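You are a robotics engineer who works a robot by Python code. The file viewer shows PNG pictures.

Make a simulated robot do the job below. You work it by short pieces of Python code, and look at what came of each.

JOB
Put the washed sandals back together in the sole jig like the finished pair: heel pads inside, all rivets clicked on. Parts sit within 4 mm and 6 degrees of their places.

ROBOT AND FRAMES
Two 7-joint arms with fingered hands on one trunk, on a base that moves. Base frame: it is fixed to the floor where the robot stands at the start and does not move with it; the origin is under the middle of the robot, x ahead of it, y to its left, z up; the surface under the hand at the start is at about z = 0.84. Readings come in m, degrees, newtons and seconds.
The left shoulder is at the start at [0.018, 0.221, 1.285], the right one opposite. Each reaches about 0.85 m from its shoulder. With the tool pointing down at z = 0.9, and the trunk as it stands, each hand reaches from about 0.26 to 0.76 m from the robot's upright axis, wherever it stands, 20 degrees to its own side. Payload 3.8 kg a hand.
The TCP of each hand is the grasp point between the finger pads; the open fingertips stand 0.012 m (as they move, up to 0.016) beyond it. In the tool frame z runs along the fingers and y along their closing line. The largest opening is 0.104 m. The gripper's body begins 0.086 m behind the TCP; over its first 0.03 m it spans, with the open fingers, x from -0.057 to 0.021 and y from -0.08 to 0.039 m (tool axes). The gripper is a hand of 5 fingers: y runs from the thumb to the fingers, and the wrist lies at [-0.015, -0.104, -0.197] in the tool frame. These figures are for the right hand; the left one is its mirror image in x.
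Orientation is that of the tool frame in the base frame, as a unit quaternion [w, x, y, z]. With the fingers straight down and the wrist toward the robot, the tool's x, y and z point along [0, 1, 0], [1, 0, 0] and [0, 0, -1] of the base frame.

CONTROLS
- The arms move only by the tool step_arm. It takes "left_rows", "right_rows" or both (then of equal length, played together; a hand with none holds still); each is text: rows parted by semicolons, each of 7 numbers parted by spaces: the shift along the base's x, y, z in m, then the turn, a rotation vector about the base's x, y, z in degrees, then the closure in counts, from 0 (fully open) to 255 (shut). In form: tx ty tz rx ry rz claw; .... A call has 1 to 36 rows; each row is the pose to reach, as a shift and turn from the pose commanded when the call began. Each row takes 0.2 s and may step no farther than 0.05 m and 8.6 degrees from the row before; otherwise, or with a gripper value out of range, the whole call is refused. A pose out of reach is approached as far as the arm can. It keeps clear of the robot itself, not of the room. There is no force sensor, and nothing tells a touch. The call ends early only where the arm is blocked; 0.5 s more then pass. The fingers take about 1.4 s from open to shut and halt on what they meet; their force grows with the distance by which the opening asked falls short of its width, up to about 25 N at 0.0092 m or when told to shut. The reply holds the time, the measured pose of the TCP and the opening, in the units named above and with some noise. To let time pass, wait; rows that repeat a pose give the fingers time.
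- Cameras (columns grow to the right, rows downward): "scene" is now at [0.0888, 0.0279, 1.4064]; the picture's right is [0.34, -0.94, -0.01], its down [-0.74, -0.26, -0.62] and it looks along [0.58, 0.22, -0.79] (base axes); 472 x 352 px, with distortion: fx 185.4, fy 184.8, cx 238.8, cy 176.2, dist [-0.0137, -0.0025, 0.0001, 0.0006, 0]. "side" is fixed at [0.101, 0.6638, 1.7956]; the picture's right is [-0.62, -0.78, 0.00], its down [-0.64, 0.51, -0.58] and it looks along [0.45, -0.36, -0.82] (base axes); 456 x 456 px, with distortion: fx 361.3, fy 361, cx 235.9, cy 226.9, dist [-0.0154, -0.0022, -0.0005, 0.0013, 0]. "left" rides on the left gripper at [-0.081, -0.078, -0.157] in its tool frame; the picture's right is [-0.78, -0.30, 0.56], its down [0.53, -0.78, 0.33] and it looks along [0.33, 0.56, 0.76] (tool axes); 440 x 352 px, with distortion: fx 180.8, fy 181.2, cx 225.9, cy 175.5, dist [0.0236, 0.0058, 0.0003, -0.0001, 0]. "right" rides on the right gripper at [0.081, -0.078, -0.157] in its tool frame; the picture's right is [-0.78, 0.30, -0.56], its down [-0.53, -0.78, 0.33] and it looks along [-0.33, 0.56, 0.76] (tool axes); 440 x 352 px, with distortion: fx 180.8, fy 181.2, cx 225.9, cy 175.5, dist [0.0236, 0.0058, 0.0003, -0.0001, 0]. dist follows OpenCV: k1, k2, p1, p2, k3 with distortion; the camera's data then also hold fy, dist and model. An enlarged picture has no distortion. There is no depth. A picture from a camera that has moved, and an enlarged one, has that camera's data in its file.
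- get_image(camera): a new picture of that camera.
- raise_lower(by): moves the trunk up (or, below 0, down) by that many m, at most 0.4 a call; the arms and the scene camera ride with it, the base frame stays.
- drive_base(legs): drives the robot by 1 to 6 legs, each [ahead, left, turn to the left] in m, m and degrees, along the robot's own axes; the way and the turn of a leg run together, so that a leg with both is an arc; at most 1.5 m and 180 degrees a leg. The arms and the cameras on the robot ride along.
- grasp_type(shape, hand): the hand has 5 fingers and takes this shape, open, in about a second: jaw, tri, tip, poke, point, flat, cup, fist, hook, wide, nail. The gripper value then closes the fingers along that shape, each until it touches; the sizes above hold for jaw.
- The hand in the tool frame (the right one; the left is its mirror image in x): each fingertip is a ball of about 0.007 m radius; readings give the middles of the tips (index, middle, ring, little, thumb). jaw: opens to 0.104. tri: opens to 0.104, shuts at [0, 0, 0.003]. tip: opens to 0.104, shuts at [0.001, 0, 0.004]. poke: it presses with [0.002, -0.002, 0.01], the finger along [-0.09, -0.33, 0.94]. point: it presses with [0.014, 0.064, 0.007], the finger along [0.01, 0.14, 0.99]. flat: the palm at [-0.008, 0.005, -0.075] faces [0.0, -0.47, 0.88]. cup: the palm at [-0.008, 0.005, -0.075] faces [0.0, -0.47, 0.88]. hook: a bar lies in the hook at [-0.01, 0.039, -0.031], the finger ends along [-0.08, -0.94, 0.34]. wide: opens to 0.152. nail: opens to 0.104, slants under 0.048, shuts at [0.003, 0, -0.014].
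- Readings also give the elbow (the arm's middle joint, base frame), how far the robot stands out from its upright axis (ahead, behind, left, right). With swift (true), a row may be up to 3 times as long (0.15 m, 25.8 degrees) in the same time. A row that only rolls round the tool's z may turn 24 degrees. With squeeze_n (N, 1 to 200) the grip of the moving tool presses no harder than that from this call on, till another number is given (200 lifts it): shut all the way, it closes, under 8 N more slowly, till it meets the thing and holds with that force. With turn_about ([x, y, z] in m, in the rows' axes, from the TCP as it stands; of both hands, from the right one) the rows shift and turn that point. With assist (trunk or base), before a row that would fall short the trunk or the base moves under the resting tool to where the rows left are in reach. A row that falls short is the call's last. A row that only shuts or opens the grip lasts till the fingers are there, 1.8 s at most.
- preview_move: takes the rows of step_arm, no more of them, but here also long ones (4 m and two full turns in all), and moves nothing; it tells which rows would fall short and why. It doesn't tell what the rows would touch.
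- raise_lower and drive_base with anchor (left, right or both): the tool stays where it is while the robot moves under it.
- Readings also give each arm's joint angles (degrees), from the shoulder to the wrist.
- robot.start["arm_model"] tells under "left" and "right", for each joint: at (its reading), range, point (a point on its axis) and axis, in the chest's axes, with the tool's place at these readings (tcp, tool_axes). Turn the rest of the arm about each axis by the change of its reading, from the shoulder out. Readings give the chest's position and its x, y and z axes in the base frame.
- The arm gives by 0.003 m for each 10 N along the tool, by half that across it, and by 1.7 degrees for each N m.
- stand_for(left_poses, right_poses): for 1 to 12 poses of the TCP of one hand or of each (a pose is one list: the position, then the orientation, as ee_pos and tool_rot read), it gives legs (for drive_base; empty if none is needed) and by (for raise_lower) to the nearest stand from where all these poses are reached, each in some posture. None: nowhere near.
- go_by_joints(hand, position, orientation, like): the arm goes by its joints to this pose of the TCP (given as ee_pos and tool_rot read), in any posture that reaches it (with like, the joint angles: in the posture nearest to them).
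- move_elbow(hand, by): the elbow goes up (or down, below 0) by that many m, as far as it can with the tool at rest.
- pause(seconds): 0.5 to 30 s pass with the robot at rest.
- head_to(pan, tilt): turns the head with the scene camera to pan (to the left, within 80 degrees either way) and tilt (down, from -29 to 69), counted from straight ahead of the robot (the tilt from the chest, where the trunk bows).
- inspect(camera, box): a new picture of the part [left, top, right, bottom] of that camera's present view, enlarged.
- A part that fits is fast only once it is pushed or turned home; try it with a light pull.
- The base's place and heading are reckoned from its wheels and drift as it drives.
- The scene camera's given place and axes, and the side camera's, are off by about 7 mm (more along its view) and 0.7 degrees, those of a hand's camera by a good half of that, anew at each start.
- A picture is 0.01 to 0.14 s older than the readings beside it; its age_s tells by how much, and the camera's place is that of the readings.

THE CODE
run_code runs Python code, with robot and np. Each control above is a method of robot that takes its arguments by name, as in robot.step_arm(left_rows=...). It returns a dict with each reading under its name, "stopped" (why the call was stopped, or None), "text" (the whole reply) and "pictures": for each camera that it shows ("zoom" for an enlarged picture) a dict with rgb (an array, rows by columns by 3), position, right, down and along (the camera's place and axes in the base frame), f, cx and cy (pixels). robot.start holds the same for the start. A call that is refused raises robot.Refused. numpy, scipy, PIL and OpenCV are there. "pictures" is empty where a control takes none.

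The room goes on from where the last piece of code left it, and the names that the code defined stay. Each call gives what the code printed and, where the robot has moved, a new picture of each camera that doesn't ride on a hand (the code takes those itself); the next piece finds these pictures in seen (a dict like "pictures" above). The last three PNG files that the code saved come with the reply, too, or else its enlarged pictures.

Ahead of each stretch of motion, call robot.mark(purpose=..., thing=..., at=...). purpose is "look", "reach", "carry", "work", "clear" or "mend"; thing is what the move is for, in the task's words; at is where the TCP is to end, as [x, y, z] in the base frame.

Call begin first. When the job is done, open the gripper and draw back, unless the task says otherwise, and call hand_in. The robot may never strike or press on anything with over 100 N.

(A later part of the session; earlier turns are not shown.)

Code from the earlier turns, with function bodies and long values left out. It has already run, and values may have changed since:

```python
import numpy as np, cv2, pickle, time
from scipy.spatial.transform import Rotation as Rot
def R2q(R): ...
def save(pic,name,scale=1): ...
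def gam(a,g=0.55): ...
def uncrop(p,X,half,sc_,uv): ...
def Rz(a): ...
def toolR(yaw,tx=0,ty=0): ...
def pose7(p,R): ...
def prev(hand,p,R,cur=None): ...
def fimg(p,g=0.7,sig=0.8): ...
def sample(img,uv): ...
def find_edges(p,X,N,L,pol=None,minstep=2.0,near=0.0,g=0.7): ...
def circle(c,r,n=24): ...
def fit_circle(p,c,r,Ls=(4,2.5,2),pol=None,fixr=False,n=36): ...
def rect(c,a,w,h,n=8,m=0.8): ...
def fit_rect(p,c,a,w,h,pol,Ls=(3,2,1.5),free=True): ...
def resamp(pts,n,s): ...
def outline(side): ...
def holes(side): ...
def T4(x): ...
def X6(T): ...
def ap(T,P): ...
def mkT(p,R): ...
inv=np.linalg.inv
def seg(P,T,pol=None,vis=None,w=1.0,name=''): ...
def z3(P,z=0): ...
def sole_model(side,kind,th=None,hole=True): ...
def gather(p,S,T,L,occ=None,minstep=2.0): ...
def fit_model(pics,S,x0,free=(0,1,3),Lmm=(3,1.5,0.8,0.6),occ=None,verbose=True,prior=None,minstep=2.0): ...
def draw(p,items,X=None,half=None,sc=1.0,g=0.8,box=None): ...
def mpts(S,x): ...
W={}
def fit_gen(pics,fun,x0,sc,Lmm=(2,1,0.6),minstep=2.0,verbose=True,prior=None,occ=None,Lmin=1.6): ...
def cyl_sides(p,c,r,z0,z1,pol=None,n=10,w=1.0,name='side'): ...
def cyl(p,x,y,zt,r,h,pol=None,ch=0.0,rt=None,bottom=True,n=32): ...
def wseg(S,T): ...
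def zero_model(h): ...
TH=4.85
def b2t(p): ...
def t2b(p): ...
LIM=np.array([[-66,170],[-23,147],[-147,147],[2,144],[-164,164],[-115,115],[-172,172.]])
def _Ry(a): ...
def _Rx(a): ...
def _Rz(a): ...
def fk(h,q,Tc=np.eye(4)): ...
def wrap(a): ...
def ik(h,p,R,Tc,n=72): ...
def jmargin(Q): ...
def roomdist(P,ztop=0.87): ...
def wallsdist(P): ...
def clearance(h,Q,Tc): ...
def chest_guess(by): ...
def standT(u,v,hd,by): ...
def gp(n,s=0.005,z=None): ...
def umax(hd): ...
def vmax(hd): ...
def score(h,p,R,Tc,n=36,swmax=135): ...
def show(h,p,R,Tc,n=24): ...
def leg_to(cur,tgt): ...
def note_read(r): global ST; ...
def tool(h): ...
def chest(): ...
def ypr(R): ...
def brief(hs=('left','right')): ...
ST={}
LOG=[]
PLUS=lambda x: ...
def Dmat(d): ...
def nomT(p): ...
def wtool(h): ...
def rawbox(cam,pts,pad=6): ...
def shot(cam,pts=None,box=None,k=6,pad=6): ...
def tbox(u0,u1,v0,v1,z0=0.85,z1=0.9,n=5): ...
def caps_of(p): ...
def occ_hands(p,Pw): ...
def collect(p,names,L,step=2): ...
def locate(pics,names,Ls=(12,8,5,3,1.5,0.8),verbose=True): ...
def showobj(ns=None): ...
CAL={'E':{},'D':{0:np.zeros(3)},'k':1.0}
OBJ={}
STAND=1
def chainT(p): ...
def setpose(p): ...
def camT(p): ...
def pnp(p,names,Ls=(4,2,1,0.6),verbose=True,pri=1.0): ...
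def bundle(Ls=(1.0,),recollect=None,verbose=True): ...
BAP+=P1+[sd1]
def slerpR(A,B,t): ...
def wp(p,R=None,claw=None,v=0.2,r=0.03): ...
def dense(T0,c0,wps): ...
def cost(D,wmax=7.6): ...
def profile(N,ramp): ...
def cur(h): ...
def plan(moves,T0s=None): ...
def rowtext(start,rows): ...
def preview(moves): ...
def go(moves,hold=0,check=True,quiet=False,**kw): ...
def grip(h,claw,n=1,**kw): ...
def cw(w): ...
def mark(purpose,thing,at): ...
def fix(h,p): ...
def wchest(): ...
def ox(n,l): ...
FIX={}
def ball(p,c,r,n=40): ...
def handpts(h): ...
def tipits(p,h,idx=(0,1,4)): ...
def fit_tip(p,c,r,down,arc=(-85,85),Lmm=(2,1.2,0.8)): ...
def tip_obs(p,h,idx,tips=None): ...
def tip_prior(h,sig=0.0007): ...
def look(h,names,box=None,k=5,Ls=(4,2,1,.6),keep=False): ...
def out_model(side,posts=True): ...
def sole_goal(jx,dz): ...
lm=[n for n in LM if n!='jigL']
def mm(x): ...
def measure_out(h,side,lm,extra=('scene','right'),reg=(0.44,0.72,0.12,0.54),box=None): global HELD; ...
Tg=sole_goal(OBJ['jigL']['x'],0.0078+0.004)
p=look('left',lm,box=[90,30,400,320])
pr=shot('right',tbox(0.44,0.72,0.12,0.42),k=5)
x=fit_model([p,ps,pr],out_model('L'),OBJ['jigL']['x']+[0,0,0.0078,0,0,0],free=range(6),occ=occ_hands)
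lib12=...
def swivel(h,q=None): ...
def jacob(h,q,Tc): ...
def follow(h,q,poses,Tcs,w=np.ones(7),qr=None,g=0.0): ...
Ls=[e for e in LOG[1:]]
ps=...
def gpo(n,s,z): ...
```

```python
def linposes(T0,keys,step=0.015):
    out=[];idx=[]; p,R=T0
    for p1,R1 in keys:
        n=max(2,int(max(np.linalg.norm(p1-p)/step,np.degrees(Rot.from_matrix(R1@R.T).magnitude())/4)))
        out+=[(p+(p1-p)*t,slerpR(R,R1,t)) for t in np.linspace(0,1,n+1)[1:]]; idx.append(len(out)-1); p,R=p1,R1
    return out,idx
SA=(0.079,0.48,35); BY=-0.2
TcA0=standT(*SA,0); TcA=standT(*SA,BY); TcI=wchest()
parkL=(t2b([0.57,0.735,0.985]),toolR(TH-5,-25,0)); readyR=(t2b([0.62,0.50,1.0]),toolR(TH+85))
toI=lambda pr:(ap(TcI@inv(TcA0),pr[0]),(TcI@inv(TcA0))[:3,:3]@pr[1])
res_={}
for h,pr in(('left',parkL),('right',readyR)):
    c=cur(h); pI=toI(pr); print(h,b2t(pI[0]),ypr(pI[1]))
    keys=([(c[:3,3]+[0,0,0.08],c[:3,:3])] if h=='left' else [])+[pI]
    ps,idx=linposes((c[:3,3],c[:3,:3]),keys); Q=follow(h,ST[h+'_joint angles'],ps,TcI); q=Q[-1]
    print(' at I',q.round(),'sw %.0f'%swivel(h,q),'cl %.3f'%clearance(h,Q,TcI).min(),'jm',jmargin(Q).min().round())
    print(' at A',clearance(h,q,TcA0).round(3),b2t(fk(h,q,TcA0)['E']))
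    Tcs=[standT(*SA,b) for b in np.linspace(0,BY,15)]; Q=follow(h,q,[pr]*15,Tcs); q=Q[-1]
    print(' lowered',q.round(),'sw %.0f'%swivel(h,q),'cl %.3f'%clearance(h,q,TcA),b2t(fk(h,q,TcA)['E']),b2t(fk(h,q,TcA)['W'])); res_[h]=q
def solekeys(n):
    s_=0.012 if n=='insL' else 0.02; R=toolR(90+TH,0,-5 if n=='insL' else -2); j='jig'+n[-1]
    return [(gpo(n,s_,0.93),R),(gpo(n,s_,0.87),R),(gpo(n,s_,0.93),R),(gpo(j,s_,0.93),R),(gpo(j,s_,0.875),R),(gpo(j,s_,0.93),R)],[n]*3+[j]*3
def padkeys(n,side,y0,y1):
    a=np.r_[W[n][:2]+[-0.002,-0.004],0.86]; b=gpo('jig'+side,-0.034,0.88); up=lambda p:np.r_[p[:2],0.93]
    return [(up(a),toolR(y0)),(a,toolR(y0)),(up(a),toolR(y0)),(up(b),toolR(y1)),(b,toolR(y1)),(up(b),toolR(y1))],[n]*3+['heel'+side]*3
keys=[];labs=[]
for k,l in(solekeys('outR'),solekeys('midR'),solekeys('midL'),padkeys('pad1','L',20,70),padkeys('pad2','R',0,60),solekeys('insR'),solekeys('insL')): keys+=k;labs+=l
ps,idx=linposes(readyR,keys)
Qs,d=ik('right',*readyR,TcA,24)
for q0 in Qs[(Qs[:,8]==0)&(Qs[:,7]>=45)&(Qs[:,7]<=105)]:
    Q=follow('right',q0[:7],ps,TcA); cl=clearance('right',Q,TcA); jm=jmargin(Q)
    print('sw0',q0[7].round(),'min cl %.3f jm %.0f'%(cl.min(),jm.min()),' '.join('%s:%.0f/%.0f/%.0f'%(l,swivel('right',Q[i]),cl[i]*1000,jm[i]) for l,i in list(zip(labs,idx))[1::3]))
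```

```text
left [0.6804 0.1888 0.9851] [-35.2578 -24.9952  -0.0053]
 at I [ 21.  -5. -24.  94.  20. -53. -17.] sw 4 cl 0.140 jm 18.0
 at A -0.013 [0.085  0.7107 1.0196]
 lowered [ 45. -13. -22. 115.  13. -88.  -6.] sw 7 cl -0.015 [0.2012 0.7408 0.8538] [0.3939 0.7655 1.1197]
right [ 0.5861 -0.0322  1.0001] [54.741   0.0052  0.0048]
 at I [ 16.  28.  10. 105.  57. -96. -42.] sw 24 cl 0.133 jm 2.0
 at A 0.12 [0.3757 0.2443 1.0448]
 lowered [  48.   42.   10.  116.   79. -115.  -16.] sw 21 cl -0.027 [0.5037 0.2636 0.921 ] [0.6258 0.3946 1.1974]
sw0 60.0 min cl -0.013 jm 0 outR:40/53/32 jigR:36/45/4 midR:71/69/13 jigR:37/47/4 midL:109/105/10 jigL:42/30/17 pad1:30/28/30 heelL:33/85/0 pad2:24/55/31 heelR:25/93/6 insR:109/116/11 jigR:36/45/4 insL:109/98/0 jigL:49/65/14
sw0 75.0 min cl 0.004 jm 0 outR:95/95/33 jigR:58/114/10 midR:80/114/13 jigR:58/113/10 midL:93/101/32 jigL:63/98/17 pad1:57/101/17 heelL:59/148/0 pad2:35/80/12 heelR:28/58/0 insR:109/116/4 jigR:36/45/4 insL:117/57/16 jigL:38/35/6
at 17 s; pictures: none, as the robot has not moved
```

```python
def solekeys(n,sL=0.010,tL=-7):
    s_=sL if n=='insL' else 0.022; R=toolR(90+TH,0,tL if n=='insL' else -2); j='jig'+n[-1]
    return [(gpo(n,s_,0.925),R),(gpo(n,s_,0.87),R),(gpo(n,s_,0.925),R),(gpo(j,s_,0.925),R),(gpo(j,s_,0.875),R),(gpo(j,s_,0.925),R)],[n]*3+[j]*3
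keys=[];labs=[]
for k,l in(solekeys('outR'),solekeys('midR'),solekeys('midL'),solekeys('insR'),solekeys('insL')): keys+=k;labs+=l
ps,idx=linposes(readyR,keys,0.03); t0=time.time()
for hd,v,by in [(35,.49,-.17),(40,.485,-.12),(40,.485,-.15),(45,.485,-.1),(45,.485,-.13),(50,.485,-.07),(50,.485,-.1),(55,.485,-.05),(60,.485,-.03)]:
    Tc=standT(umax(hd)-0.005,v,hd,by); d=ik('right',*keys[-5],Tc)[1]; print(hd,v,by,'d insL %.3f'%d,'d midR %.3f'%ik('right',*keys[6],Tc)[1])
    Qs,d=ik('right',*readyR,Tc,24)
    for q0 in Qs[(Qs[:,8]==0)&(Qs[:,7]>=40)&(Qs[:,7]<=95)]:
        Q=follow('right',q0[:7],ps,Tc); cl=clearance('right',Q,Tc); jm=jmargin(Q)
        print('   sw0',q0[7].round(),'min cl %.3f jm %.0f'%(cl.min(),jm.min()),' '.join('%s:%.0f/%.0f/%.0f'%(l,swivel('right',Q[i]),cl[i]*1000,jm[i]) for l,i in list(zip(labs,idx))[1::3]))
print(time.time()-t0)
```

```text
35 0.49 -0.17 d insL 0.611 d midR 0.319
   sw0 45.0 min cl 0.014 jm 0 outR:34/79/32 jigR:35/55/3 midR:63/54/15 jigR:36/58/4 midL:123/109/0 jigL:39/42/14 insR:121/113/0 jigR:35/55/3 insL:119/108/0 jigL:39/65/14
   sw0 60.0 min cl 0.024 jm 0 outR:40/81/34 jigR:36/58/4 midR:63/55/15 jigR:36/58/4 midL:123/109/0 jigL:39/42/14 insR:121/113/0 jigR:35/55/3 insL:119/108/0 jigL:39/65/14
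   sw0 75.0 min cl 0.024 jm 0 outR:37/80/33 jigR:35/56/3 midR:63/54/15 jigR:36/58/4 midL:123/109/0 jigL:39/42/14 insR:121/113/0 jigR:35/55/3 insL:119/108/0 jigL:39/65/14
40 0.485 -0.12 d insL 0.621 d midR 0.326
   sw0 45.0 min cl 0.049 jm 0 outR:32/98/26 jigR:39/92/8 midR:49/49/18 jigR:40/94/8 midL:47/101/34 jigL:128/131/1 insR:56/112/30 jigR:129/133/0 insL:127/77/0 jigL:121/129/13
   sw0 60.0 min cl 0.047 jm 0 outR:40/98/26 jigR:39/91/7 midR:49/47/18 jigR:39/92/8 midL:47/102/34 jigL:58/127/22 insR:121/108/0 jigR:46/111/13 insL:126/75/0 jigL:121/129/13
   sw0 75.0 min cl 0.067 jm 0 outR:123/102/0 jigR:44/107/12 midR:58/73/18 jigR:44/108/12 midL:122/107/0 jigL:48/100/23 insR:121/108/0 jigR:46/111/12 insL:126/75/0 jigL:121/129/13
40 0.485 -0.15 d insL 0.609 d midR 0.317
   sw0 45.0 min cl 0.034 jm 0 outR:36/89/34 jigR:36/67/4 midR:53/36/15 jigR:37/69/4 midL:123/110/0 jigL:41/64/17 insR:122/112/0 jigR:36/67/4 insL:127/69/0 jigL:115/129/11
   sw0 60.0 min cl 0.031 jm 0 outR:124/100/0 jigR:36/67/4 midR:53/36/15 jigR:37/69/4 midL:123/110/0 jigL:41/64/17 insR:122/112/0 jigR:36/67/4 insL:127/69/0 jigL:115/129/11
   sw0 75.0 min cl 0.035 jm 0 outR:113/98/0 jigR:42/86/9 midR:62/66/15 jigR:42/85/8 midL:123/110/0 jigL:40/63/16 insR:122/112/0 jigR:36/67/4 insL:127/69/0 jigL:115/129/11
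45 0.485 -0.1 d insL 0.617 d midR 0.326
   sw0 45.0 min cl 0.057 jm 0 outR:36/99/28 jigR:46/121/12 midR:51/73/19 jigR:46/122/12 midL:55/103/38 jigL:130/132/1 insR:60/115/32 jigR:131/134/0 insL:40/57/24 jigL:124/129/11
   sw0 60.0 min cl 0.057 jm 0 outR:122/101/0 jigR:50/131/15 midR:57/89/19 jigR:50/131/15 midL:55/103/38 jigL:130/132/1 insR:60/115/32 jigR:131/134/0 insL:40/57/24 jigL:124/129/11
   sw0 75.0 min cl 0.057 jm 0 outR:122/101/0 jigR:50/131/15 midR:57/89/19 jigR:50/131/15 midL:55/103/38 jigL:130/132/1 insR:60/115/32 jigR:131/134/0 insL:40/57/24 jigL:124/129/11
45 0.485 -0.13 d insL 0.604 d midR 0.316
   sw0 45.0 min cl 0.041 jm 0 outR:41/95/37 jigR:42/96/8 midR:52/54/16 jigR:42/95/8 midL:123/112/0 jigL:42/83/18 insR:122/110/0 jigR:36/79/4 insL:42/57/37 jigL:118/129/8
   sw0 60.0 min cl 0.001 jm 0 outR:123/100/0 jigR:37/81/4 midR:46/36/16 jigR:37/81/4 midL:52/98/34 jigL:26/46/4 insR:44/99/25 jigR:37/79/4 insL:42/57/37 jigL:118/129/8
   sw0 75.0 min cl 0.042 jm 0 outR:116/99/0 jigR:43/98/9 midR:53/57/16 jigR:43/97/9 midL:123/112/0 jigL:42/83/18 insR:122/110/0 jigR:36/79/4 insL:42/57/37 jigL:118/129/8
50 0.485 -0.07 d insL 0.619 d midR 0.332
   sw0 45.0 min cl 0.057 jm 0 outR:37/102/24 jigR:54/131/18 midR:53/107/21 jigR:54/131/19 midL:59/106/36 jigL:132/132/0 insR:85/112/27 jigR:134/134/0 insL:47/57/22 jigL:129/129/4
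   sw0 60.0 min cl 0.057 jm 0 outR:120/101/0 jigR:60/131/15 midR:62/128/21 jigR:60/131/15 midL:121/103/0 jigL:60/132/17 insR:66/113/27 jigR:134/134/0 insL:47/57/22 jigL:129/129/4
   sw0 75.0 min cl 0.057 jm 0 outR:120/101/0 jigR:60/131/15 midR:62/128/21 jigR:60/131/15 midL:121/103/0 jigL:60/132/17 insR:66/113/27 jigR:134/134/0 insL:47/57/22 jigL:129/129/4
50 0.485 -0.1 d insL 0.605 d midR 0.320
   sw0 45.0 min cl 0.039 jm 0 outR:45/97/37 jigR:53/131/16 midR:57/95/18 jigR:53/131/16 midL:123/110/0 jigL:52/129/22 insR:124/106/0 jigR:51/131/15 insL:126/39/0 jigL:125/129/8
   sw0 60.0 min cl 0.039 jm 0 outR:122/99/0 jigR:48/126/12 midR:50/77/18 jigR:48/126/12 midL:54/103/37 jigL:50/125/24 insR:124/106/0 jigR:51/131/15 insL:126/39/0 jigL:125/129/8
   sw0 75.0 min cl 0.039 jm 0 outR:121/99/0 jigR:48/126/12 midR:50/77/18 jigR:48/126/12 midL:54/103/37 jigL:50/125/24 insR:124/106/0 jigR:51/131/15 insL:126/39/0 jigL:125/129/8
55 0.485 -0.05 d insL 0.616 d midR 0.335
   sw0 45.0 min cl 0.057 jm 0 outR:40/103/24 jigR:60/131/15 midR:55/130/23 jigR:60/131/15 midL:64/108/35 jigL:65/132/12 insR:76/109/22 jigR:135/135/0 insL:58/57/25 jigL:131/129/4
   sw0 60.0 min cl 0.057 jm 0 outR:119/99/0 jigR:68/131/9 midR:66/132/18 jigR:69/131/8 midL:40/108/35 jigL:49/132/25 insR:53/110/22 jigR:65/131/11 insL:46/57/25 jigL:133/129/0
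   sw0 75.0 min cl 0.057 jm 0 outR:119/99/0 jigR:68/131/9 midR:66/132/18 jigR:69/131/8 midL:40/108/35 jigL:49/132/25 insR:53/110/22 jigR:65/131/11 insL:46/57/25 jigL:133/129/0
60 0.485 -0.03 d insL 0.614 d midR 0.339
   sw0 45.0 min cl 0.098 jm 0 outR:42/104/24 jigR:64/131/12 midR:55/131/23 jigR:65/131/11 midL:65/111/33 jigL:75/131/3 insR:-111/104/5 jigR:157/317/0 insL:157/317/0 jigL:157/317/0
   sw0 60.0 min cl 0.057 jm 0 outR:60/104/24 jigR:137/135/1 midR:131/126/3 jigR:137/135/1 midL:114/109/12 jigL:133/133/3 insR:129/104/0 jigR:136/135/2 insL:73/57/28 jigL:132/129/6
   sw0 75.0 min cl 0.014 jm 0 outR:119/96/0 jigR:75/131/4 midR:70/131/12 jigR:75/131/4 midL:77/111/33 jigL:56/131/18 insR:59/111/20 jigR:75/131/4 insL:121/14/0 jigL:134/129/1
11.276811599731445
at 17 s; pictures: none, as the robot has not moved
```

```python
Tc=standT(umax(35)-0.005,.49,35,-.17); Qs,d=ik('right',*readyR,Tc,24); q0=Qs[(Qs[:,8]==0)&(abs(Qs[:,7]-60)<1)][0]
Q=follow('right',q0[:7],ps,Tc)
for i in range(idx[10],idx[14]): print(b2t(ps[i][0]).round(2),Q[i].round(),round(swivel('right',Q[i])))
def route(h,yaw,ns,Tc,sw=(30,45,60,75),sfar=0.02,tilt=3):
    keys=[];labs=[]; sg=1 if h=='left' else -1
    for n in ns:
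        R=toolR(yaw+TH,0,sg*tilt); j='jig'+n[-1]; s_=sfar
        keys+=[(gpo(n,s_,0.925),R),(gpo(n,s_,0.87),R),(gpo(n,s_,0.925),R),(gpo(j,s_,0.925),R),(gpo(j,s_,0.875),R),(gpo(j,s_,0.925),R)]; labs+=[n]*3+[j]*3
    r0=keys[3]; ps,idx=linposes(r0,keys,0.03); Qs,d=ik(h,*r0,Tc,24)
    print('  d',[round(ik(h,*keys[6*i+1],Tc)[1],3) for i in range(len(ns))])
    for q0 in Qs[Qs[:,8]==0]:
        if not any(abs(q0[7]-s)<1 for s in sw): continue
        Q=follow(h,q0[:7],ps,Tc); cl=clearance(h,Q,Tc); jm=jmargin(Q)
        print('   sw0',q0[7].round(),'min cl %.3f jm %.0f'%(cl.min(),jm.min()),' '.join('%s:%.0f/%.0f/%.0f'%(l,swivel(h,Q[i]),cl[i]*1000,jm[i]) for l,i in list(zip(labs,idx))[1::3]))
for hd,v,by in [(15,.49,-.2),(20,.49,-.17),(25,.49,-.15),(25,.49,-.2)]:
    print('right',hd,v,by); route('right',90,('outR','midR','midL','insR'),standT(umax(hd)-0.005,v,hd,by),sw=(45,60),sfar=0.012,tilt=6)
for hd,v,by in [(-20,.40,-.17),(-30,.38,-.15),(-30,.40,-.12),(-40,.38,-.1),(-40,.36,-.13)]:
    print('left',hd,v,by); route('left',-90,('outR','midR','midL','insR'),standT(umax(hd)-0.005,v,hd,by),sw=(15,30,45),sfar=0.012,tilt=6)
```

```text
[0.57 0.19 0.88] [ -26.   38.   73.  108.   95. -111.  -74.] 36
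[0.57 0.19 0.9 ] [ -26.   40.   75.  109.   98. -113.  -71.] 35
[0.57 0.19 0.92] [ -26.   43.   78.  109.  100. -115.  -68.] 34
[0.59 0.21 0.92] [ -24.   46.   73.  108.  100. -111.  -66.] 36
[0.61 0.23 0.92] [ -23.   50.   69.  107.  100. -108.  -64.] 38
[0.63 0.25 0.92] [ -21.   54.   64.  105.  100. -104.  -62.] 41
[0.65 0.28 0.92] [ -19.   58.   58.  103.  100. -100.  -61.] 45
[0.67 0.3  0.92] [-17.  63.  53. 100. 102. -95. -60.] 49
[0.69 0.32 0.92] [-15.  69.  46.  96. 104. -90. -60.] 55
[0.71 0.34 0.92] [-12.  75.  38.  92. 108. -84. -60.] 62
[0.73 0.36 0.92] [-10.  85.  27.  87. 116. -76. -63.] 74
[0.76 0.39 0.92] [-14.  99.  18.  82. 133. -66. -69.] 93
[0.78 0.41 0.92] [-25. 109.  21.  76. 145. -62. -75.] 105
[0.8  0.43 0.92] [-35. 116.  26.  69. 152. -62. -78.] 112
[0.82 0.45 0.92] [-43. 122.  30.  61. 158. -63. -80.] 117
[0.84 0.47 0.92] [-51. 129.  34.  50. 163. -66. -82.] 121
[0.84 0.47 0.9 ] [-54. 128.  34.  50. 164. -63. -84.] 123
[0.84 0.47 0.87] [-59. 128.  36.  50. 164. -61. -86.] 123
[0.84 0.47 0.9 ] [-55. 128.  35.  50. 163. -63. -83.] 122
right 15 0.49 -0.2
  d [np.float64(0.612), np.float64(0.321), np.float64(0.584), np.float64(0.579)]
   sw0 45.0 min cl 0.072 jm 0 outR:105/110/0 jigR:68/131/16 midR:98/126/10 jigR:67/131/17 midL:107/122/0 jigL:74/121/14 insR:108/126/2 jigR:59/119/26
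   sw0 60.0 min cl 0.107 jm 0 outR:103/109/0 jigR:68/131/15 midR:97/126/9 jigR:68/131/16 midL:106/122/0 jigL:75/121/14 insR:107/126/2 jigR:59/120/26
right 20 0.49 -0.17
  d [np.float64(0.612), np.float64(0.323), np.float64(0.586), np.float64(0.583)]
   sw0 45.0 min cl 0.067 jm 0 outR:113/112/0 jigR:59/131/26 midR:101/126/15 jigR:56/127/24 midL:119/127/0 jigL:57/86/16 insR:124/126/0 jigR:41/84/12
   sw0 60.0 min cl 0.067 jm 0 outR:110/112/0 jigR:60/131/26 midR:100/126/15 jigR:58/131/26 midL:117/126/0 jigL:58/92/16 insR:123/126/1 jigR:41/83/12
right 25 0.49 -0.15
  d [np.float64(0.61), np.float64(0.323), np.float64(0.586), np.float64(0.584)]
   sw0 45.0 min cl 0.038 jm 0 outR:121/113/0 jigR:45/108/16 midR:108/126/15 jigR:36/82/9 midL:42/71/34 jigL:50/90/17 insR:121/126/2 jigR:43/102/14
   sw0 60.0 min cl 0.075 jm 0 outR:117/114/0 jigR:48/115/18 midR:104/126/15 jigR:43/101/14 midL:126/126/0 jigL:115/131/17 insR:46/75/30 jigR:124/131/4
right 25 0.49 -0.2
  d [np.float64(0.592), np.float64(0.303), np.float64(0.569), np.float64(0.569)]
   sw0 45.0 min cl 0.003 jm 0 outR:112/114/0 jigR:46/88/15 midR:88/126/11 jigR:44/81/13 midL:114/125/8 jigL:46/47/14 insR:117/126/6 jigR:30/42/2
   sw0 60.0 min cl 0.048 jm 0 outR:105/116/0 jigR:53/109/20 midR:88/126/11 jigR:52/105/19 midL:107/123/4 jigL:56/76/14 insR:108/126/12 jigR:40/69/10
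left -20 0.4 -0.17
  d [np.float64(0.595), np.float64(0.316), np.float64(0.583), np.float64(0.594)]
   sw0 15.0 min cl -0.057 jm 0 outR:8/59/13 jigR:15/-38/17 midR:19/-5/7 jigR:27/-42/22 midL:19/42/21 jigL:26/-53/16 insR:20/56/28 jigR:27/-41/22
   sw0 30.0 min cl -0.054 jm 6 outR:21/59/17 jigR:31/-37/24 midR:27/-4/12 jigR:33/-35/25 midL:24/44/23 jigL:32/-54/20 insR:25/57/30 jigR:33/-34/25
   sw0 45.0 min cl -0.044 jm 13 outR:34/59/22 jigR:46/-31/32 midR:51/-44/14 jigR:49/-23/34 midL:39/54/28 jigL:52/-7/22 insR:39/64/35 jigR:50/-21/34
left -30 0.38 -0.15
  d [np.float64(0.599), np.float64(0.314), np.float64(0.578), np.float64(0.58)]
   sw0 15.0 min cl -0.044 jm 0 outR:11/65/14 jigR:17/-37/18 midR:17/22/6 jigR:25/-40/22 midL:19/48/20 jigL:25/-32/17 insR:19/50/26 jigR:26/-39/22
   sw0 30.0 min cl -0.029 jm 10 outR:23/65/18 jigR:32/-29/26 midR:29/27/13 jigR:36/-22/28 midL:29/54/24 jigL:40/-21/17 insR:29/55/30 jigR:38/-19/29
   sw0 45.0 min cl -0.017 jm 11 outR:37/65/22 jigR:47/-17/31 midR:49/-12/13 jigR:54/3/31 midL:46/71/31 jigL:66/43/17 insR:44/68/36 jigR:55/5/31
left -30 0.4 -0.12
  d [np.float64(0.605), np.float64(0.327), np.float64(0.589), np.float64(0.595)]
   sw0 15.0 min cl -0.013 jm 3 outR:13/65/19 jigR:16/-5/24 midR:17/43/10 jigR:18/-7/25 midL:15/78/23 jigL:19/-6/19 insR:14/87/30 jigR:19/-8/25
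   sw0 30.0 min cl -0.001 jm 14 outR:26/65/23 jigR:32/-1/31 midR:36/11/16 jigR:36/6/33 midL:31/83/29 jigL:41/6/22 insR:30/90/35 jigR:37/8/34
   sw0 45.0 min cl -0.048 jm 14 outR:39/65/27 jigR:47/28/38 midR:61/-47/16 jigR:52/23/38 midL:46/95/35 jigL:63/43/22 insR:44/98/40 jigR:53/26/38
left -40 0.38 -0.1
  d [np.float64(0.611), np.float64(0.33), np.float64(0.586), np.float64(0.583)]
   sw0 15.0 min cl 0.001 jm 7 outR:17/66/20 jigR:18/3/26 midR:22/71/13 jigR:21/1/27 midL:20/87/24 jigL:24/24/18 insR:19/83/30 jigR:23/1/28
   sw0 30.0 min cl 0.015 jm 12 outR:29/66/23 jigR:36/15/31 midR:39/39/17 jigR:42/29/31 midL:39/98/31 jigL:51/54/18 insR:38/94/37 jigR:46/39/31
   sw0 45.0 min cl -0.007 jm 12 outR:43/66/27 jigR:52/57/31 midR:56/-4/17 jigR:56/49/31 midL:52/113/36 jigL:90/46/18 insR:50/106/42 jigR:60/60/31
left -40 0.36 -0.13
  d [np.float64(0.607), np.float64(0.32), np.float64(0.577), np.float64(0.569)]
   sw0 15.0 min cl -0.030 jm 0 outR:16/66/16 jigR:20/-28/21 midR:18/45/6 jigR:25/-30/24 midL:22/61/20 jigL:25/-0/13 insR:21/52/26 jigR:27/-28/24
   sw0 30.0 min cl -0.007 jm 10 outR:28/66/19 jigR:38/-6/24 midR:33/63/15 jigR:45/11/24 midL:40/76/28 jigL:50/31/13 insR:41/69/34 jigR:52/10/24
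   sw0 45.0 min cl 0.012 jm 0 outR:42/66/23 jigR:58/31/24 midR:50/25/15 jigR:129/131/15 midL:118/126/5 jigL:74/49/13 insR:120/126/5 jigR:146/131/0
at 17 s; pictures: none, as the robot has not moved
```

```python
SA=(0.078,0.49,30); BY=-0.19
TcA0=standT(*SA,0); TcA=standT(*SA,BY); TcI=wchest()
parkL=(t2b([0.565,0.70,0.985]),toolR(TH-3,-25,0)); readyR=(t2b([0.66,0.50,0.975]),toolR(TH+88))
toI=lambda pr:(ap(TcI@inv(TcA0),pr[0]),(TcI@inv(TcA0))[:3,:3]@pr[1])
Tcs=[standT(*SA,b) for b in np.linspace(0,BY,15)]
c=cur('left'); pI=toI(parkL); print(b2t(pI[0]),ypr(pI[1]))
ps,idx=linposes((c[:3,3],c[:3,:3]),[(c[:3,3]+[0,0,0.07],c[:3,:3]),pI]); Q=follow('left',ST['left_joint angles'],ps,TcI); q=Q[-1]
print('left at I',q.round(),'sw %.0f'%swivel('left',q),'cl %.3f'%clearance('left',Q,TcI).min(),' at A',clearance('left',q,TcA0).round(3),b2t(fk('left',q,TcA0)['E']))
q=follow('left',q,[parkL]*15,Tcs)[-1]; f=fk('left',q,TcA); print(' lowered',q.round(),'sw %.0f'%swivel('left',q),'cl %.3f'%clearance('left',q,TcA),b2t(f['E']),b2t(f['W']),'chest frame',fk('left',q)['E'],fk('left',q)['W'])
Qs,d=ik('right',*readyR,TcA0,24); q_now=np.array(ST['right_joint angles'])
for q0 in Qs[(Qs[:,8]==0)&(Qs[:,7]>=44)&(Qs[:,7]<=106)]:
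    q=follow('right',q0[:7],[readyR]*15,Tcs)[-1]
    Qp=q_now+(q0[:7]-q_now)*np.linspace(0,1,20)[:,None]
    print(q0.round(),'path cl %.3f'%clearance('right',Qp,TcI).min(),'minz %.3f'%fk('right',Qp,TcI)['p'][:,2].min(),'lowered',q.round(),'sw %.0f cl %.3f'%(swivel('right',q),clearance('right',q,TcA)))
print(b2t(toI(readyR)[0]))
```

```text
[0.6587 0.2    0.9851] [-28.258  -24.9946  -0.0047]
left at I [ 14.  -6. -24. 101.   9. -54.  -9.] sw 0 cl 0.146  at A 0.027 [0.0793 0.6969 1.0082]
 lowered [ 37. -16. -25. 121.   2. -89.  -5.] sw 3 cl 0.027 [0.2012 0.7071 0.849 ] [0.3879 0.7243 1.1197] chest frame [ 0.2284  0.1264 -0.2038] [0.3385 0.0479 0.0965]
[ 30.  42. -15.  88.  73. -80. -47.  45.   0.] path cl 0.103 minz 0.975 lowered [  53.   49.   -7.  103.   84. -101.  -27.] sw 37 cl 0.007
[ 36.  52. -30.  88.  84. -71. -45.  60.   0.] path cl 0.077 minz 0.974 lowered [ 57.  61. -19. 103.  94. -90. -27.] sw 51 cl 0.043
[ 48.  61. -51.  88.  96. -61. -45.  75.   0.] path cl 0.062 minz 0.974 lowered [ 70.  70. -38. 103. 103. -81. -29.] sw 64 cl 0.084
[ 70.  65. -81.  88. 108. -51. -47.  90.   0.] path cl 0.060 minz 0.974 lowered [ 94.  76. -67. 103. 110. -73. -31.] sw 75 cl 0.121
[  96.   64. -114.   88.  124.  -43.  -53.  105.    0.] path cl 0.059 minz 0.973 lowered [ 125.   77. -103.  103.  117.  -67.  -34.] sw 84 cl 0.156
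[ 0.6405 -0.0207  0.9751]
at 17 s; pictures: none, as the robot has not moved
```

```python
def by_joints(h,p,R,like):
    Di=inv(Dmat(CAL['D'][STAND])); FIX.pop(h,None)
    r=note_read(robot.go_by_joints(hand=h,position=[float(v) for v in ap(Di,p)],orientation=[float(v) for v in R2q(Di[:3,:3]@R)],like=[float(v) for v in like])); brief((h,)); return r
mark('reach','right outsole',ox('outR',[0.015,0,0]))
note_read(robot.grasp_type(shape='tri',hand='right'))
by_joints('right',*toI(readyR),[48,61,-51,88,96,-61,-45])
pr=shot('right',box=[0,0,330,300],k=4); pr['dT']=np.zeros(6); pnp(pr,lm,Ls=(6,4,2,1,.6)); pr['names']=list(lm); BAP.append(pr)
c=cur('left'); pI=toI(parkL)
mark('clear','left outsole',pI[0])
go({'left':[wp(c[:3,3]+[0,0,0.075],v=0.15,r=0.035),wp(pI[0],pI[1])]})
```

```text
right p [639.5  28.5 974.1] ypr [62.43 -0.19  0.13] w 102.0 tri q [ 47.  60. -48.  87.  95. -62. -45.] E [ 0.279 -0.201  1.184] cl 0.060
t 20.7 base [0.1097, 0.2693, 4.3] chest [0.0881, 0.2697, 1.2866] out [0.575, 0.379, 0.368, 0.535]
pnp right [-0.09  0.03  0.02] [-0.1   0.79  0.82] n 1189 in 1176 med 0.18
left 12 rows; off [ 0.9 -0.3 -0.7] [ 0.14  0.07 -0.06]
left p [641.4 251.7 985. ] ypr [-28.6  -24.86   0.08] w 95.3 tri q [ 23.   8. -37. 101.  11. -51.  10.] E [0.279 0.504 1.023] cl 0.142
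t 23.6 base [0.1097, 0.2693, 4.3] chest [0.088, 0.2697, 1.2862] out [0.59, 0.379, 0.357, 0.535]
at 24 s; pictures: scene, side, 614_zoom.png, 615_zoom.png, 616_zoom.png
```

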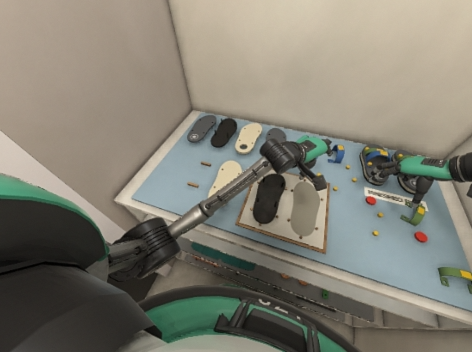

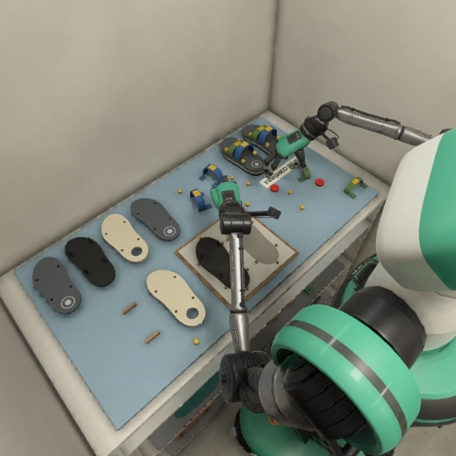

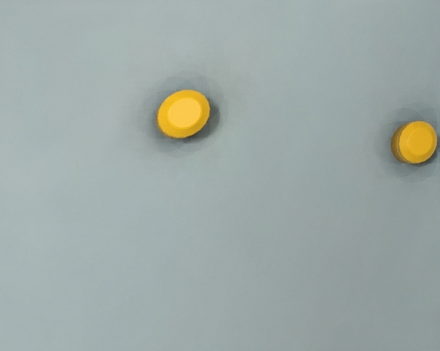

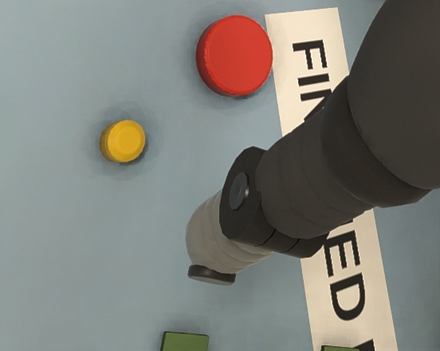

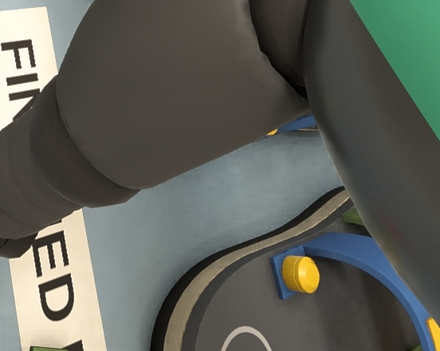

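```python
for e in LOG: 
    print(e['t'],e['stands out'],'L elbow',ap(inv(mkT([*e['robot x, y, heading'][:2],0],Rz(e['robot x, y, heading'][2]))),e['left_elbow']).round(3))
a=shot('side',box=[130,250,456,456],k=3); b=shot('scene',box=[0,130,472,352],k=3)
save(gam(a['rgb'],0.7),'a.png',1.3); save(gam(b['rgb'],0.7),'b.png')
save(np.hstack([gam(robot.get_image(camera=h)['pictures'][h]['rgb'],.8) for h in('left','right')]),'c.png',1.6)
q=np.array(ST['left_joint angles']); print(clearance('left',q,TcA0),b2t(fk('left',q,TcA0)['E']),fk('left',q,TcA0)['a4'])
```

```text
0.0 [0.557, 0.316, 0.474, 0.307] L elbow [0.141 0.4   1.087]
2.5 [0.558, 0.379, 0.475, 0.333] L elbow [0.141 0.401 1.085]
3.4 [0.557, 0.379, 0.474, 0.334] L elbow [0.14  0.403 1.088]
5.8 [0.554, 0.379, 0.482, 0.334] L elbow [0.093 0.417 1.081]
7.8 [0.554, 0.379, 0.482, 0.334] L elbow [0.124 0.405 1.081]
8.8 [0.554, 0.379, 0.49, 0.334] L elbow [0.119 0.4   1.074]
10.1 [0.554, 0.379, 0.49, 0.334] L elbow [0.119 0.4   1.074]
13.7 [0.554, 0.379, 0.367, 0.334] L elbow [0.147 0.297 1.033]
14.2 [0.554, 0.379, 0.367, 0.334] L elbow [0.147 0.297 1.033]
15.0 [0.554, 0.379, 0.372, 0.334] L elbow [0.135 0.3   1.029]
15.8 [0.554, 0.379, 0.371, 0.334] L elbow [0.135 0.3   1.029]
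17.3 [0.554, 0.379, 0.372, 0.334] L elbow [0.135 0.3   1.029]
18.2 [0.554, 0.379, 0.372, 0.334] L elbow [0.135 0.3   1.029]
20.7 [0.575, 0.379, 0.368, 0.535] L elbow [0.136 0.296 1.025]
23.6 [0.59, 0.379, 0.357, 0.535] L elbow [0.145 0.247 1.023]
-0.029387431072555092 [0.0797 0.7747 1.0215] [-0.0295  0.9462  0.3222]
at 24 s; pictures: a.png, b.png, c.png
```

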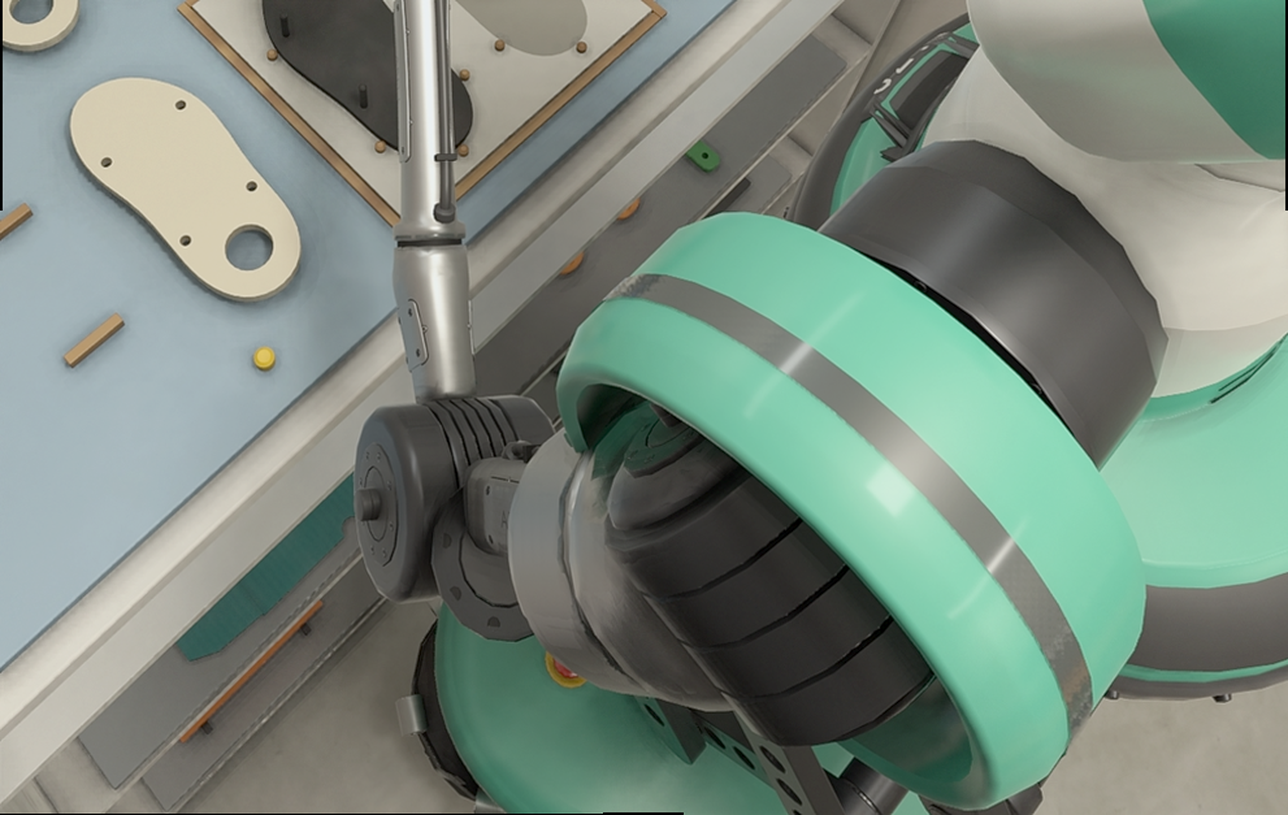

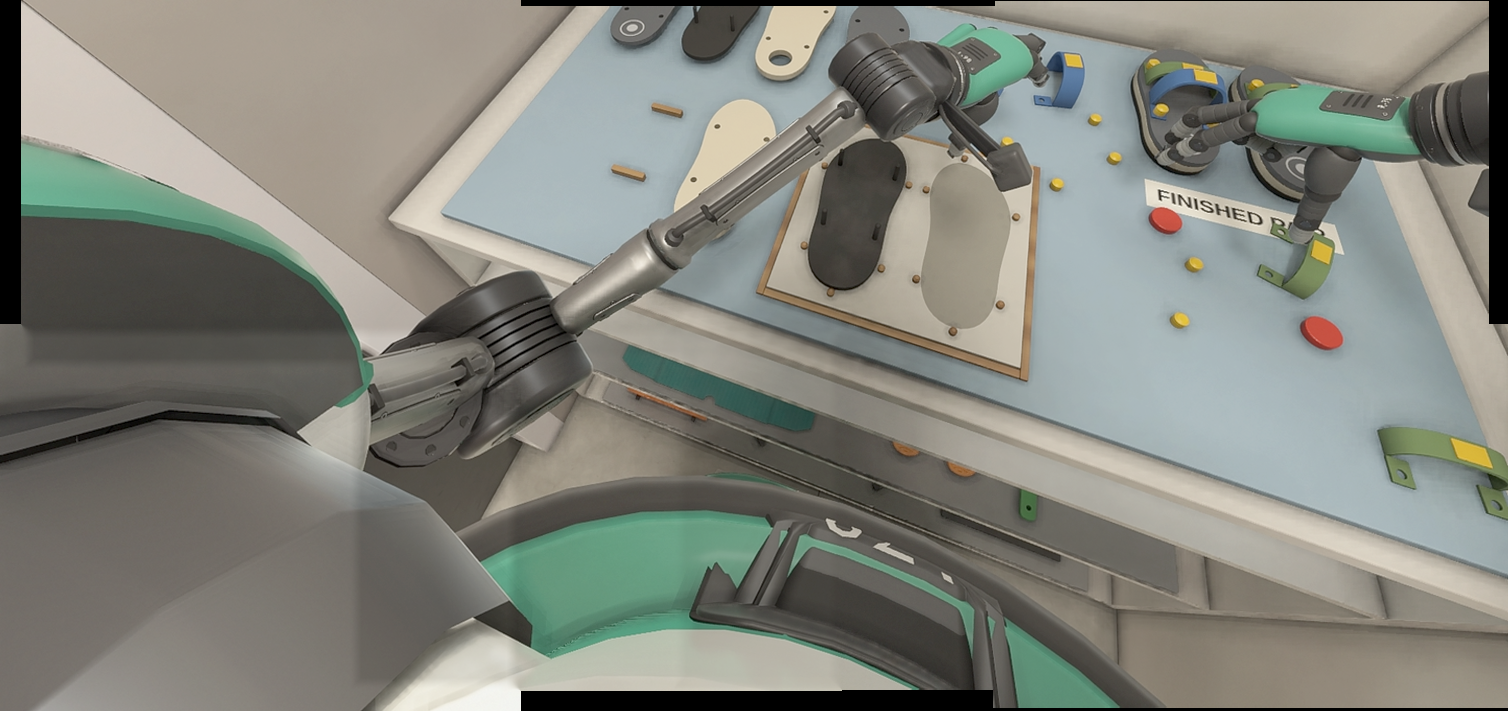

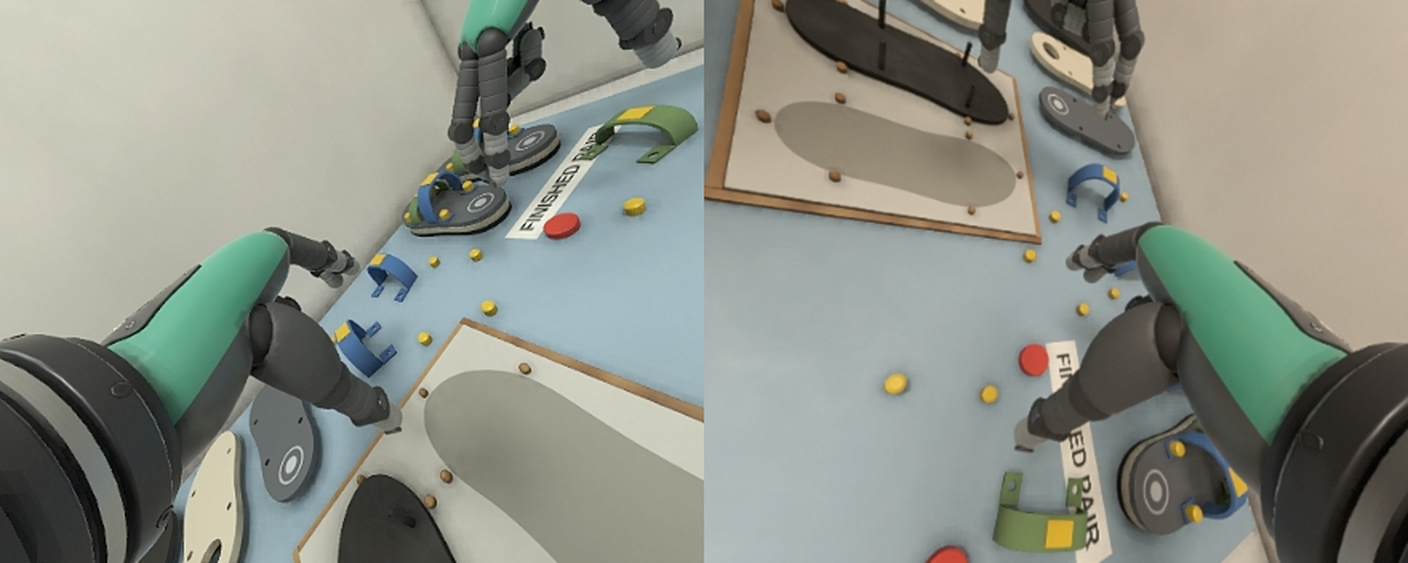

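```python
def wbase():
    b=ST['robot x, y, heading']; T=Dmat(CAL['D'][STAND])@mkT([b[0],b[1],0],Rz(b[2])); return np.r_[T[:2,3],X6(T)[3]]
def drive_to(u,v,hd,**kw):
    global STAND
    leg=leg_to(wbase(),np.r_[t2b([u,v,0])[:2],hd+TH]); print('from',b2t([*wbase()[:2],0]),wbase()[2]-TH,'leg',np.round(leg,3))
    r=note_read(robot.drive_base(legs=[leg],**kw)); d=CAL['D'][STAND].copy(); STAND+=1; CAL['D'][STAND]=d; FIX.clear(); brief(); return r
pl=shot('left',box=[150,30,440,352],k=4); pnp(pl,lm); pl['names']=list(lm); BAP.append(pl)
mark('reach','right outsole',ox('outR',[0.015,0,0]))
r=drive_to(0.078,0.485,30)
LM=list(lm)
pr=shot('right',box=[0,0,330,300],k=4); ps=shot('scene',tbox(0.42,0.98,0.1,0.8),k=4)
locate([pr,ps],LM,Ls=(20,14,10,7,5,3,1.5,1))
print('base',b2t([*wbase()[:2],0]),wbase()[2]-TH)
its=[(mpts(OBJ[n]['S'],OBJ[n]['x']),(255,0,0)) for n in LM]
save(draw(pr,its,sc=0.8),'a.png'); save(draw(ps,its),'b.png')
```

```text
pnp left [-0.03  0.07 -0.  ] [-0.72 -0.63 -0.21] n 543 in 535 med 0.16
from [0.1311 0.2607 0.    ] -0.23760811945474192 leg [ 0.006  0.233 30.238]
left p [515.1 731.6 984.6] ypr [  0.21 -24.88   0.3 ] w 95.3 tri q [ 22.   8. -37. 101.  11. -51.   9.] E [0.088 0.769 1.019] cl -0.026
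right p [620.5 536.3 975.1] ypr [91.55 -0.1   0.17] w 102.0 tri q [ 47.  60. -48.  88.  95. -62. -45.] E [0.431 0.154 1.185] cl 0.237
t 26.1 base [0.039, 0.4931, 33.4] chest [0.0208, 0.4793, 1.2853] out [0.59, 0.345, 0.34, 0.536]
D [ 0.25 12.06] 0.831 [('right', 201, 2.23), ('scene', 645, 0.29)]
base [0.0784 0.4921 0.    ] 29.380669494640358
at 26 s; pictures: scene, side, a.png, b.png
```

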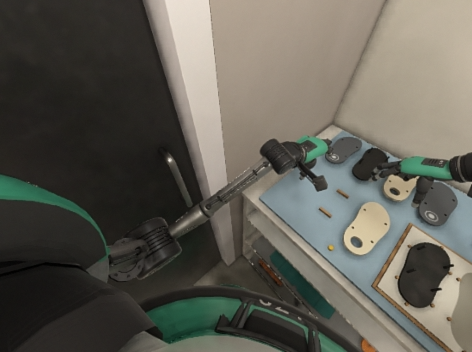

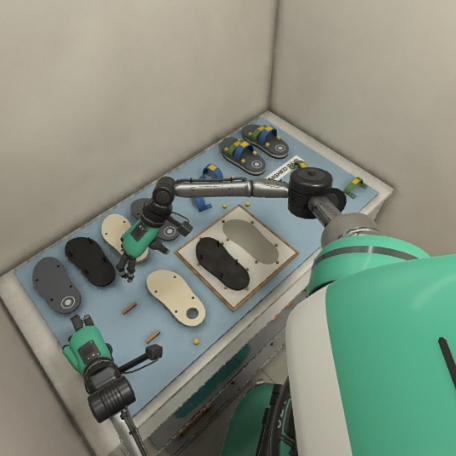

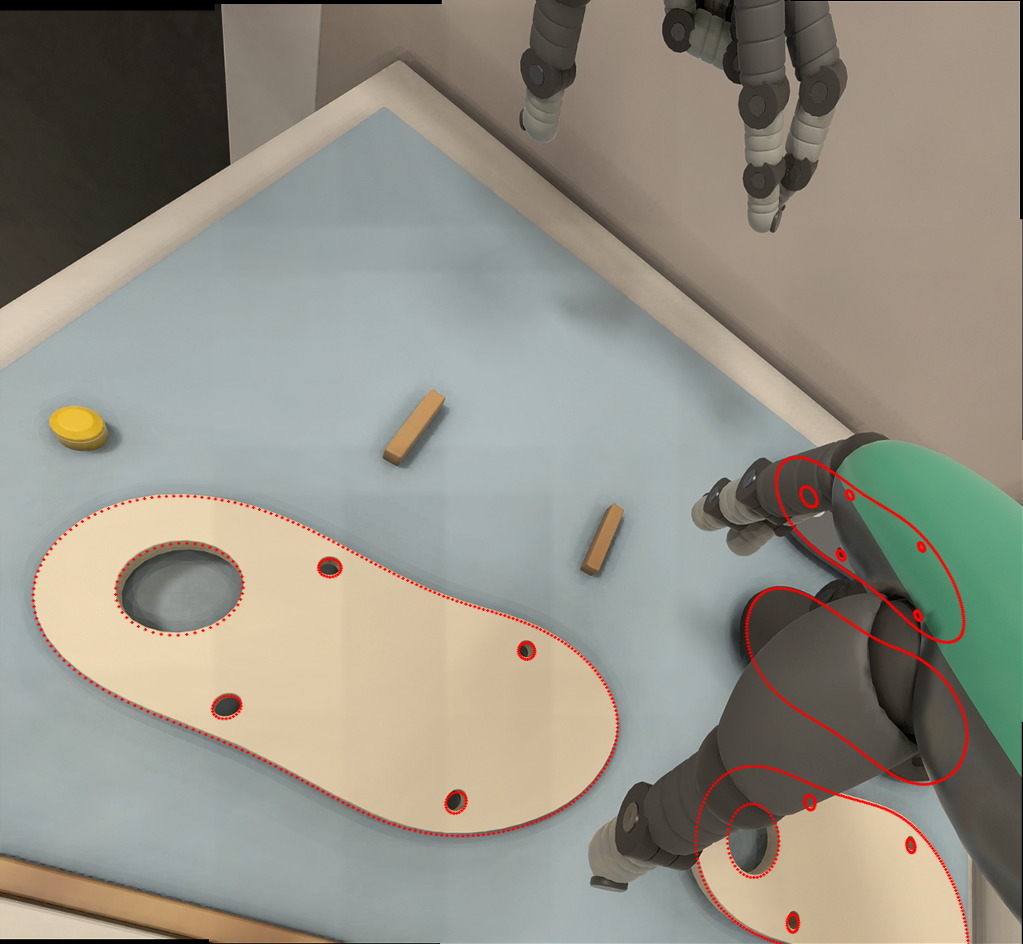

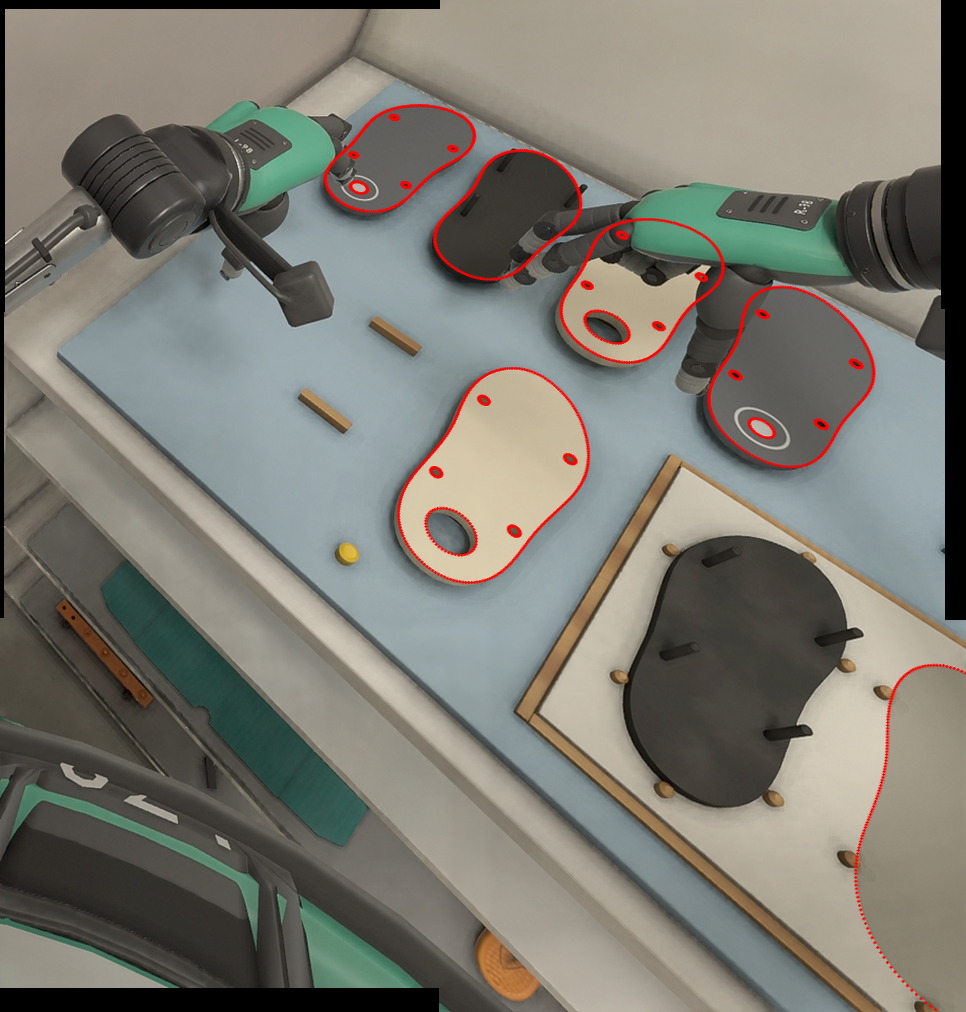

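```python
pnp(pr,LM); pnp(ps,LM); 
for p in(pr,ps): p['names']=list(LM); BAP.append(p)
a=shot('scene',box=[90,0,290,300],k=4); a['dT']=ps['dT']; setpose(a); save(gam(a['rgb'],0.6),'a.png')
b=shot('right',box=[0,0,220,176],k=3); b['dT']=pr['dT']; setpose(b); save(gam(b['rgb'],0.6),'b.png',1.5)
print(a['Cc'],b2t(a['Cc']),b2t(b['Cc']))
```

```text
pnp right [-0.1   0.02  0.07] [ 0.35 -0.5  -0.43] n 440 in 440 med 0.20
pnp scene [0.01 0.03 0.01] [-0.36  0.45 -0.08] n 1287 in 1281 med 0.12
[0.0957 0.5683 1.4135] [0.1434 0.5582 1.4135] [0.5792 0.4189 1.1293]
at 26 s; pictures: a.png, b.png
```

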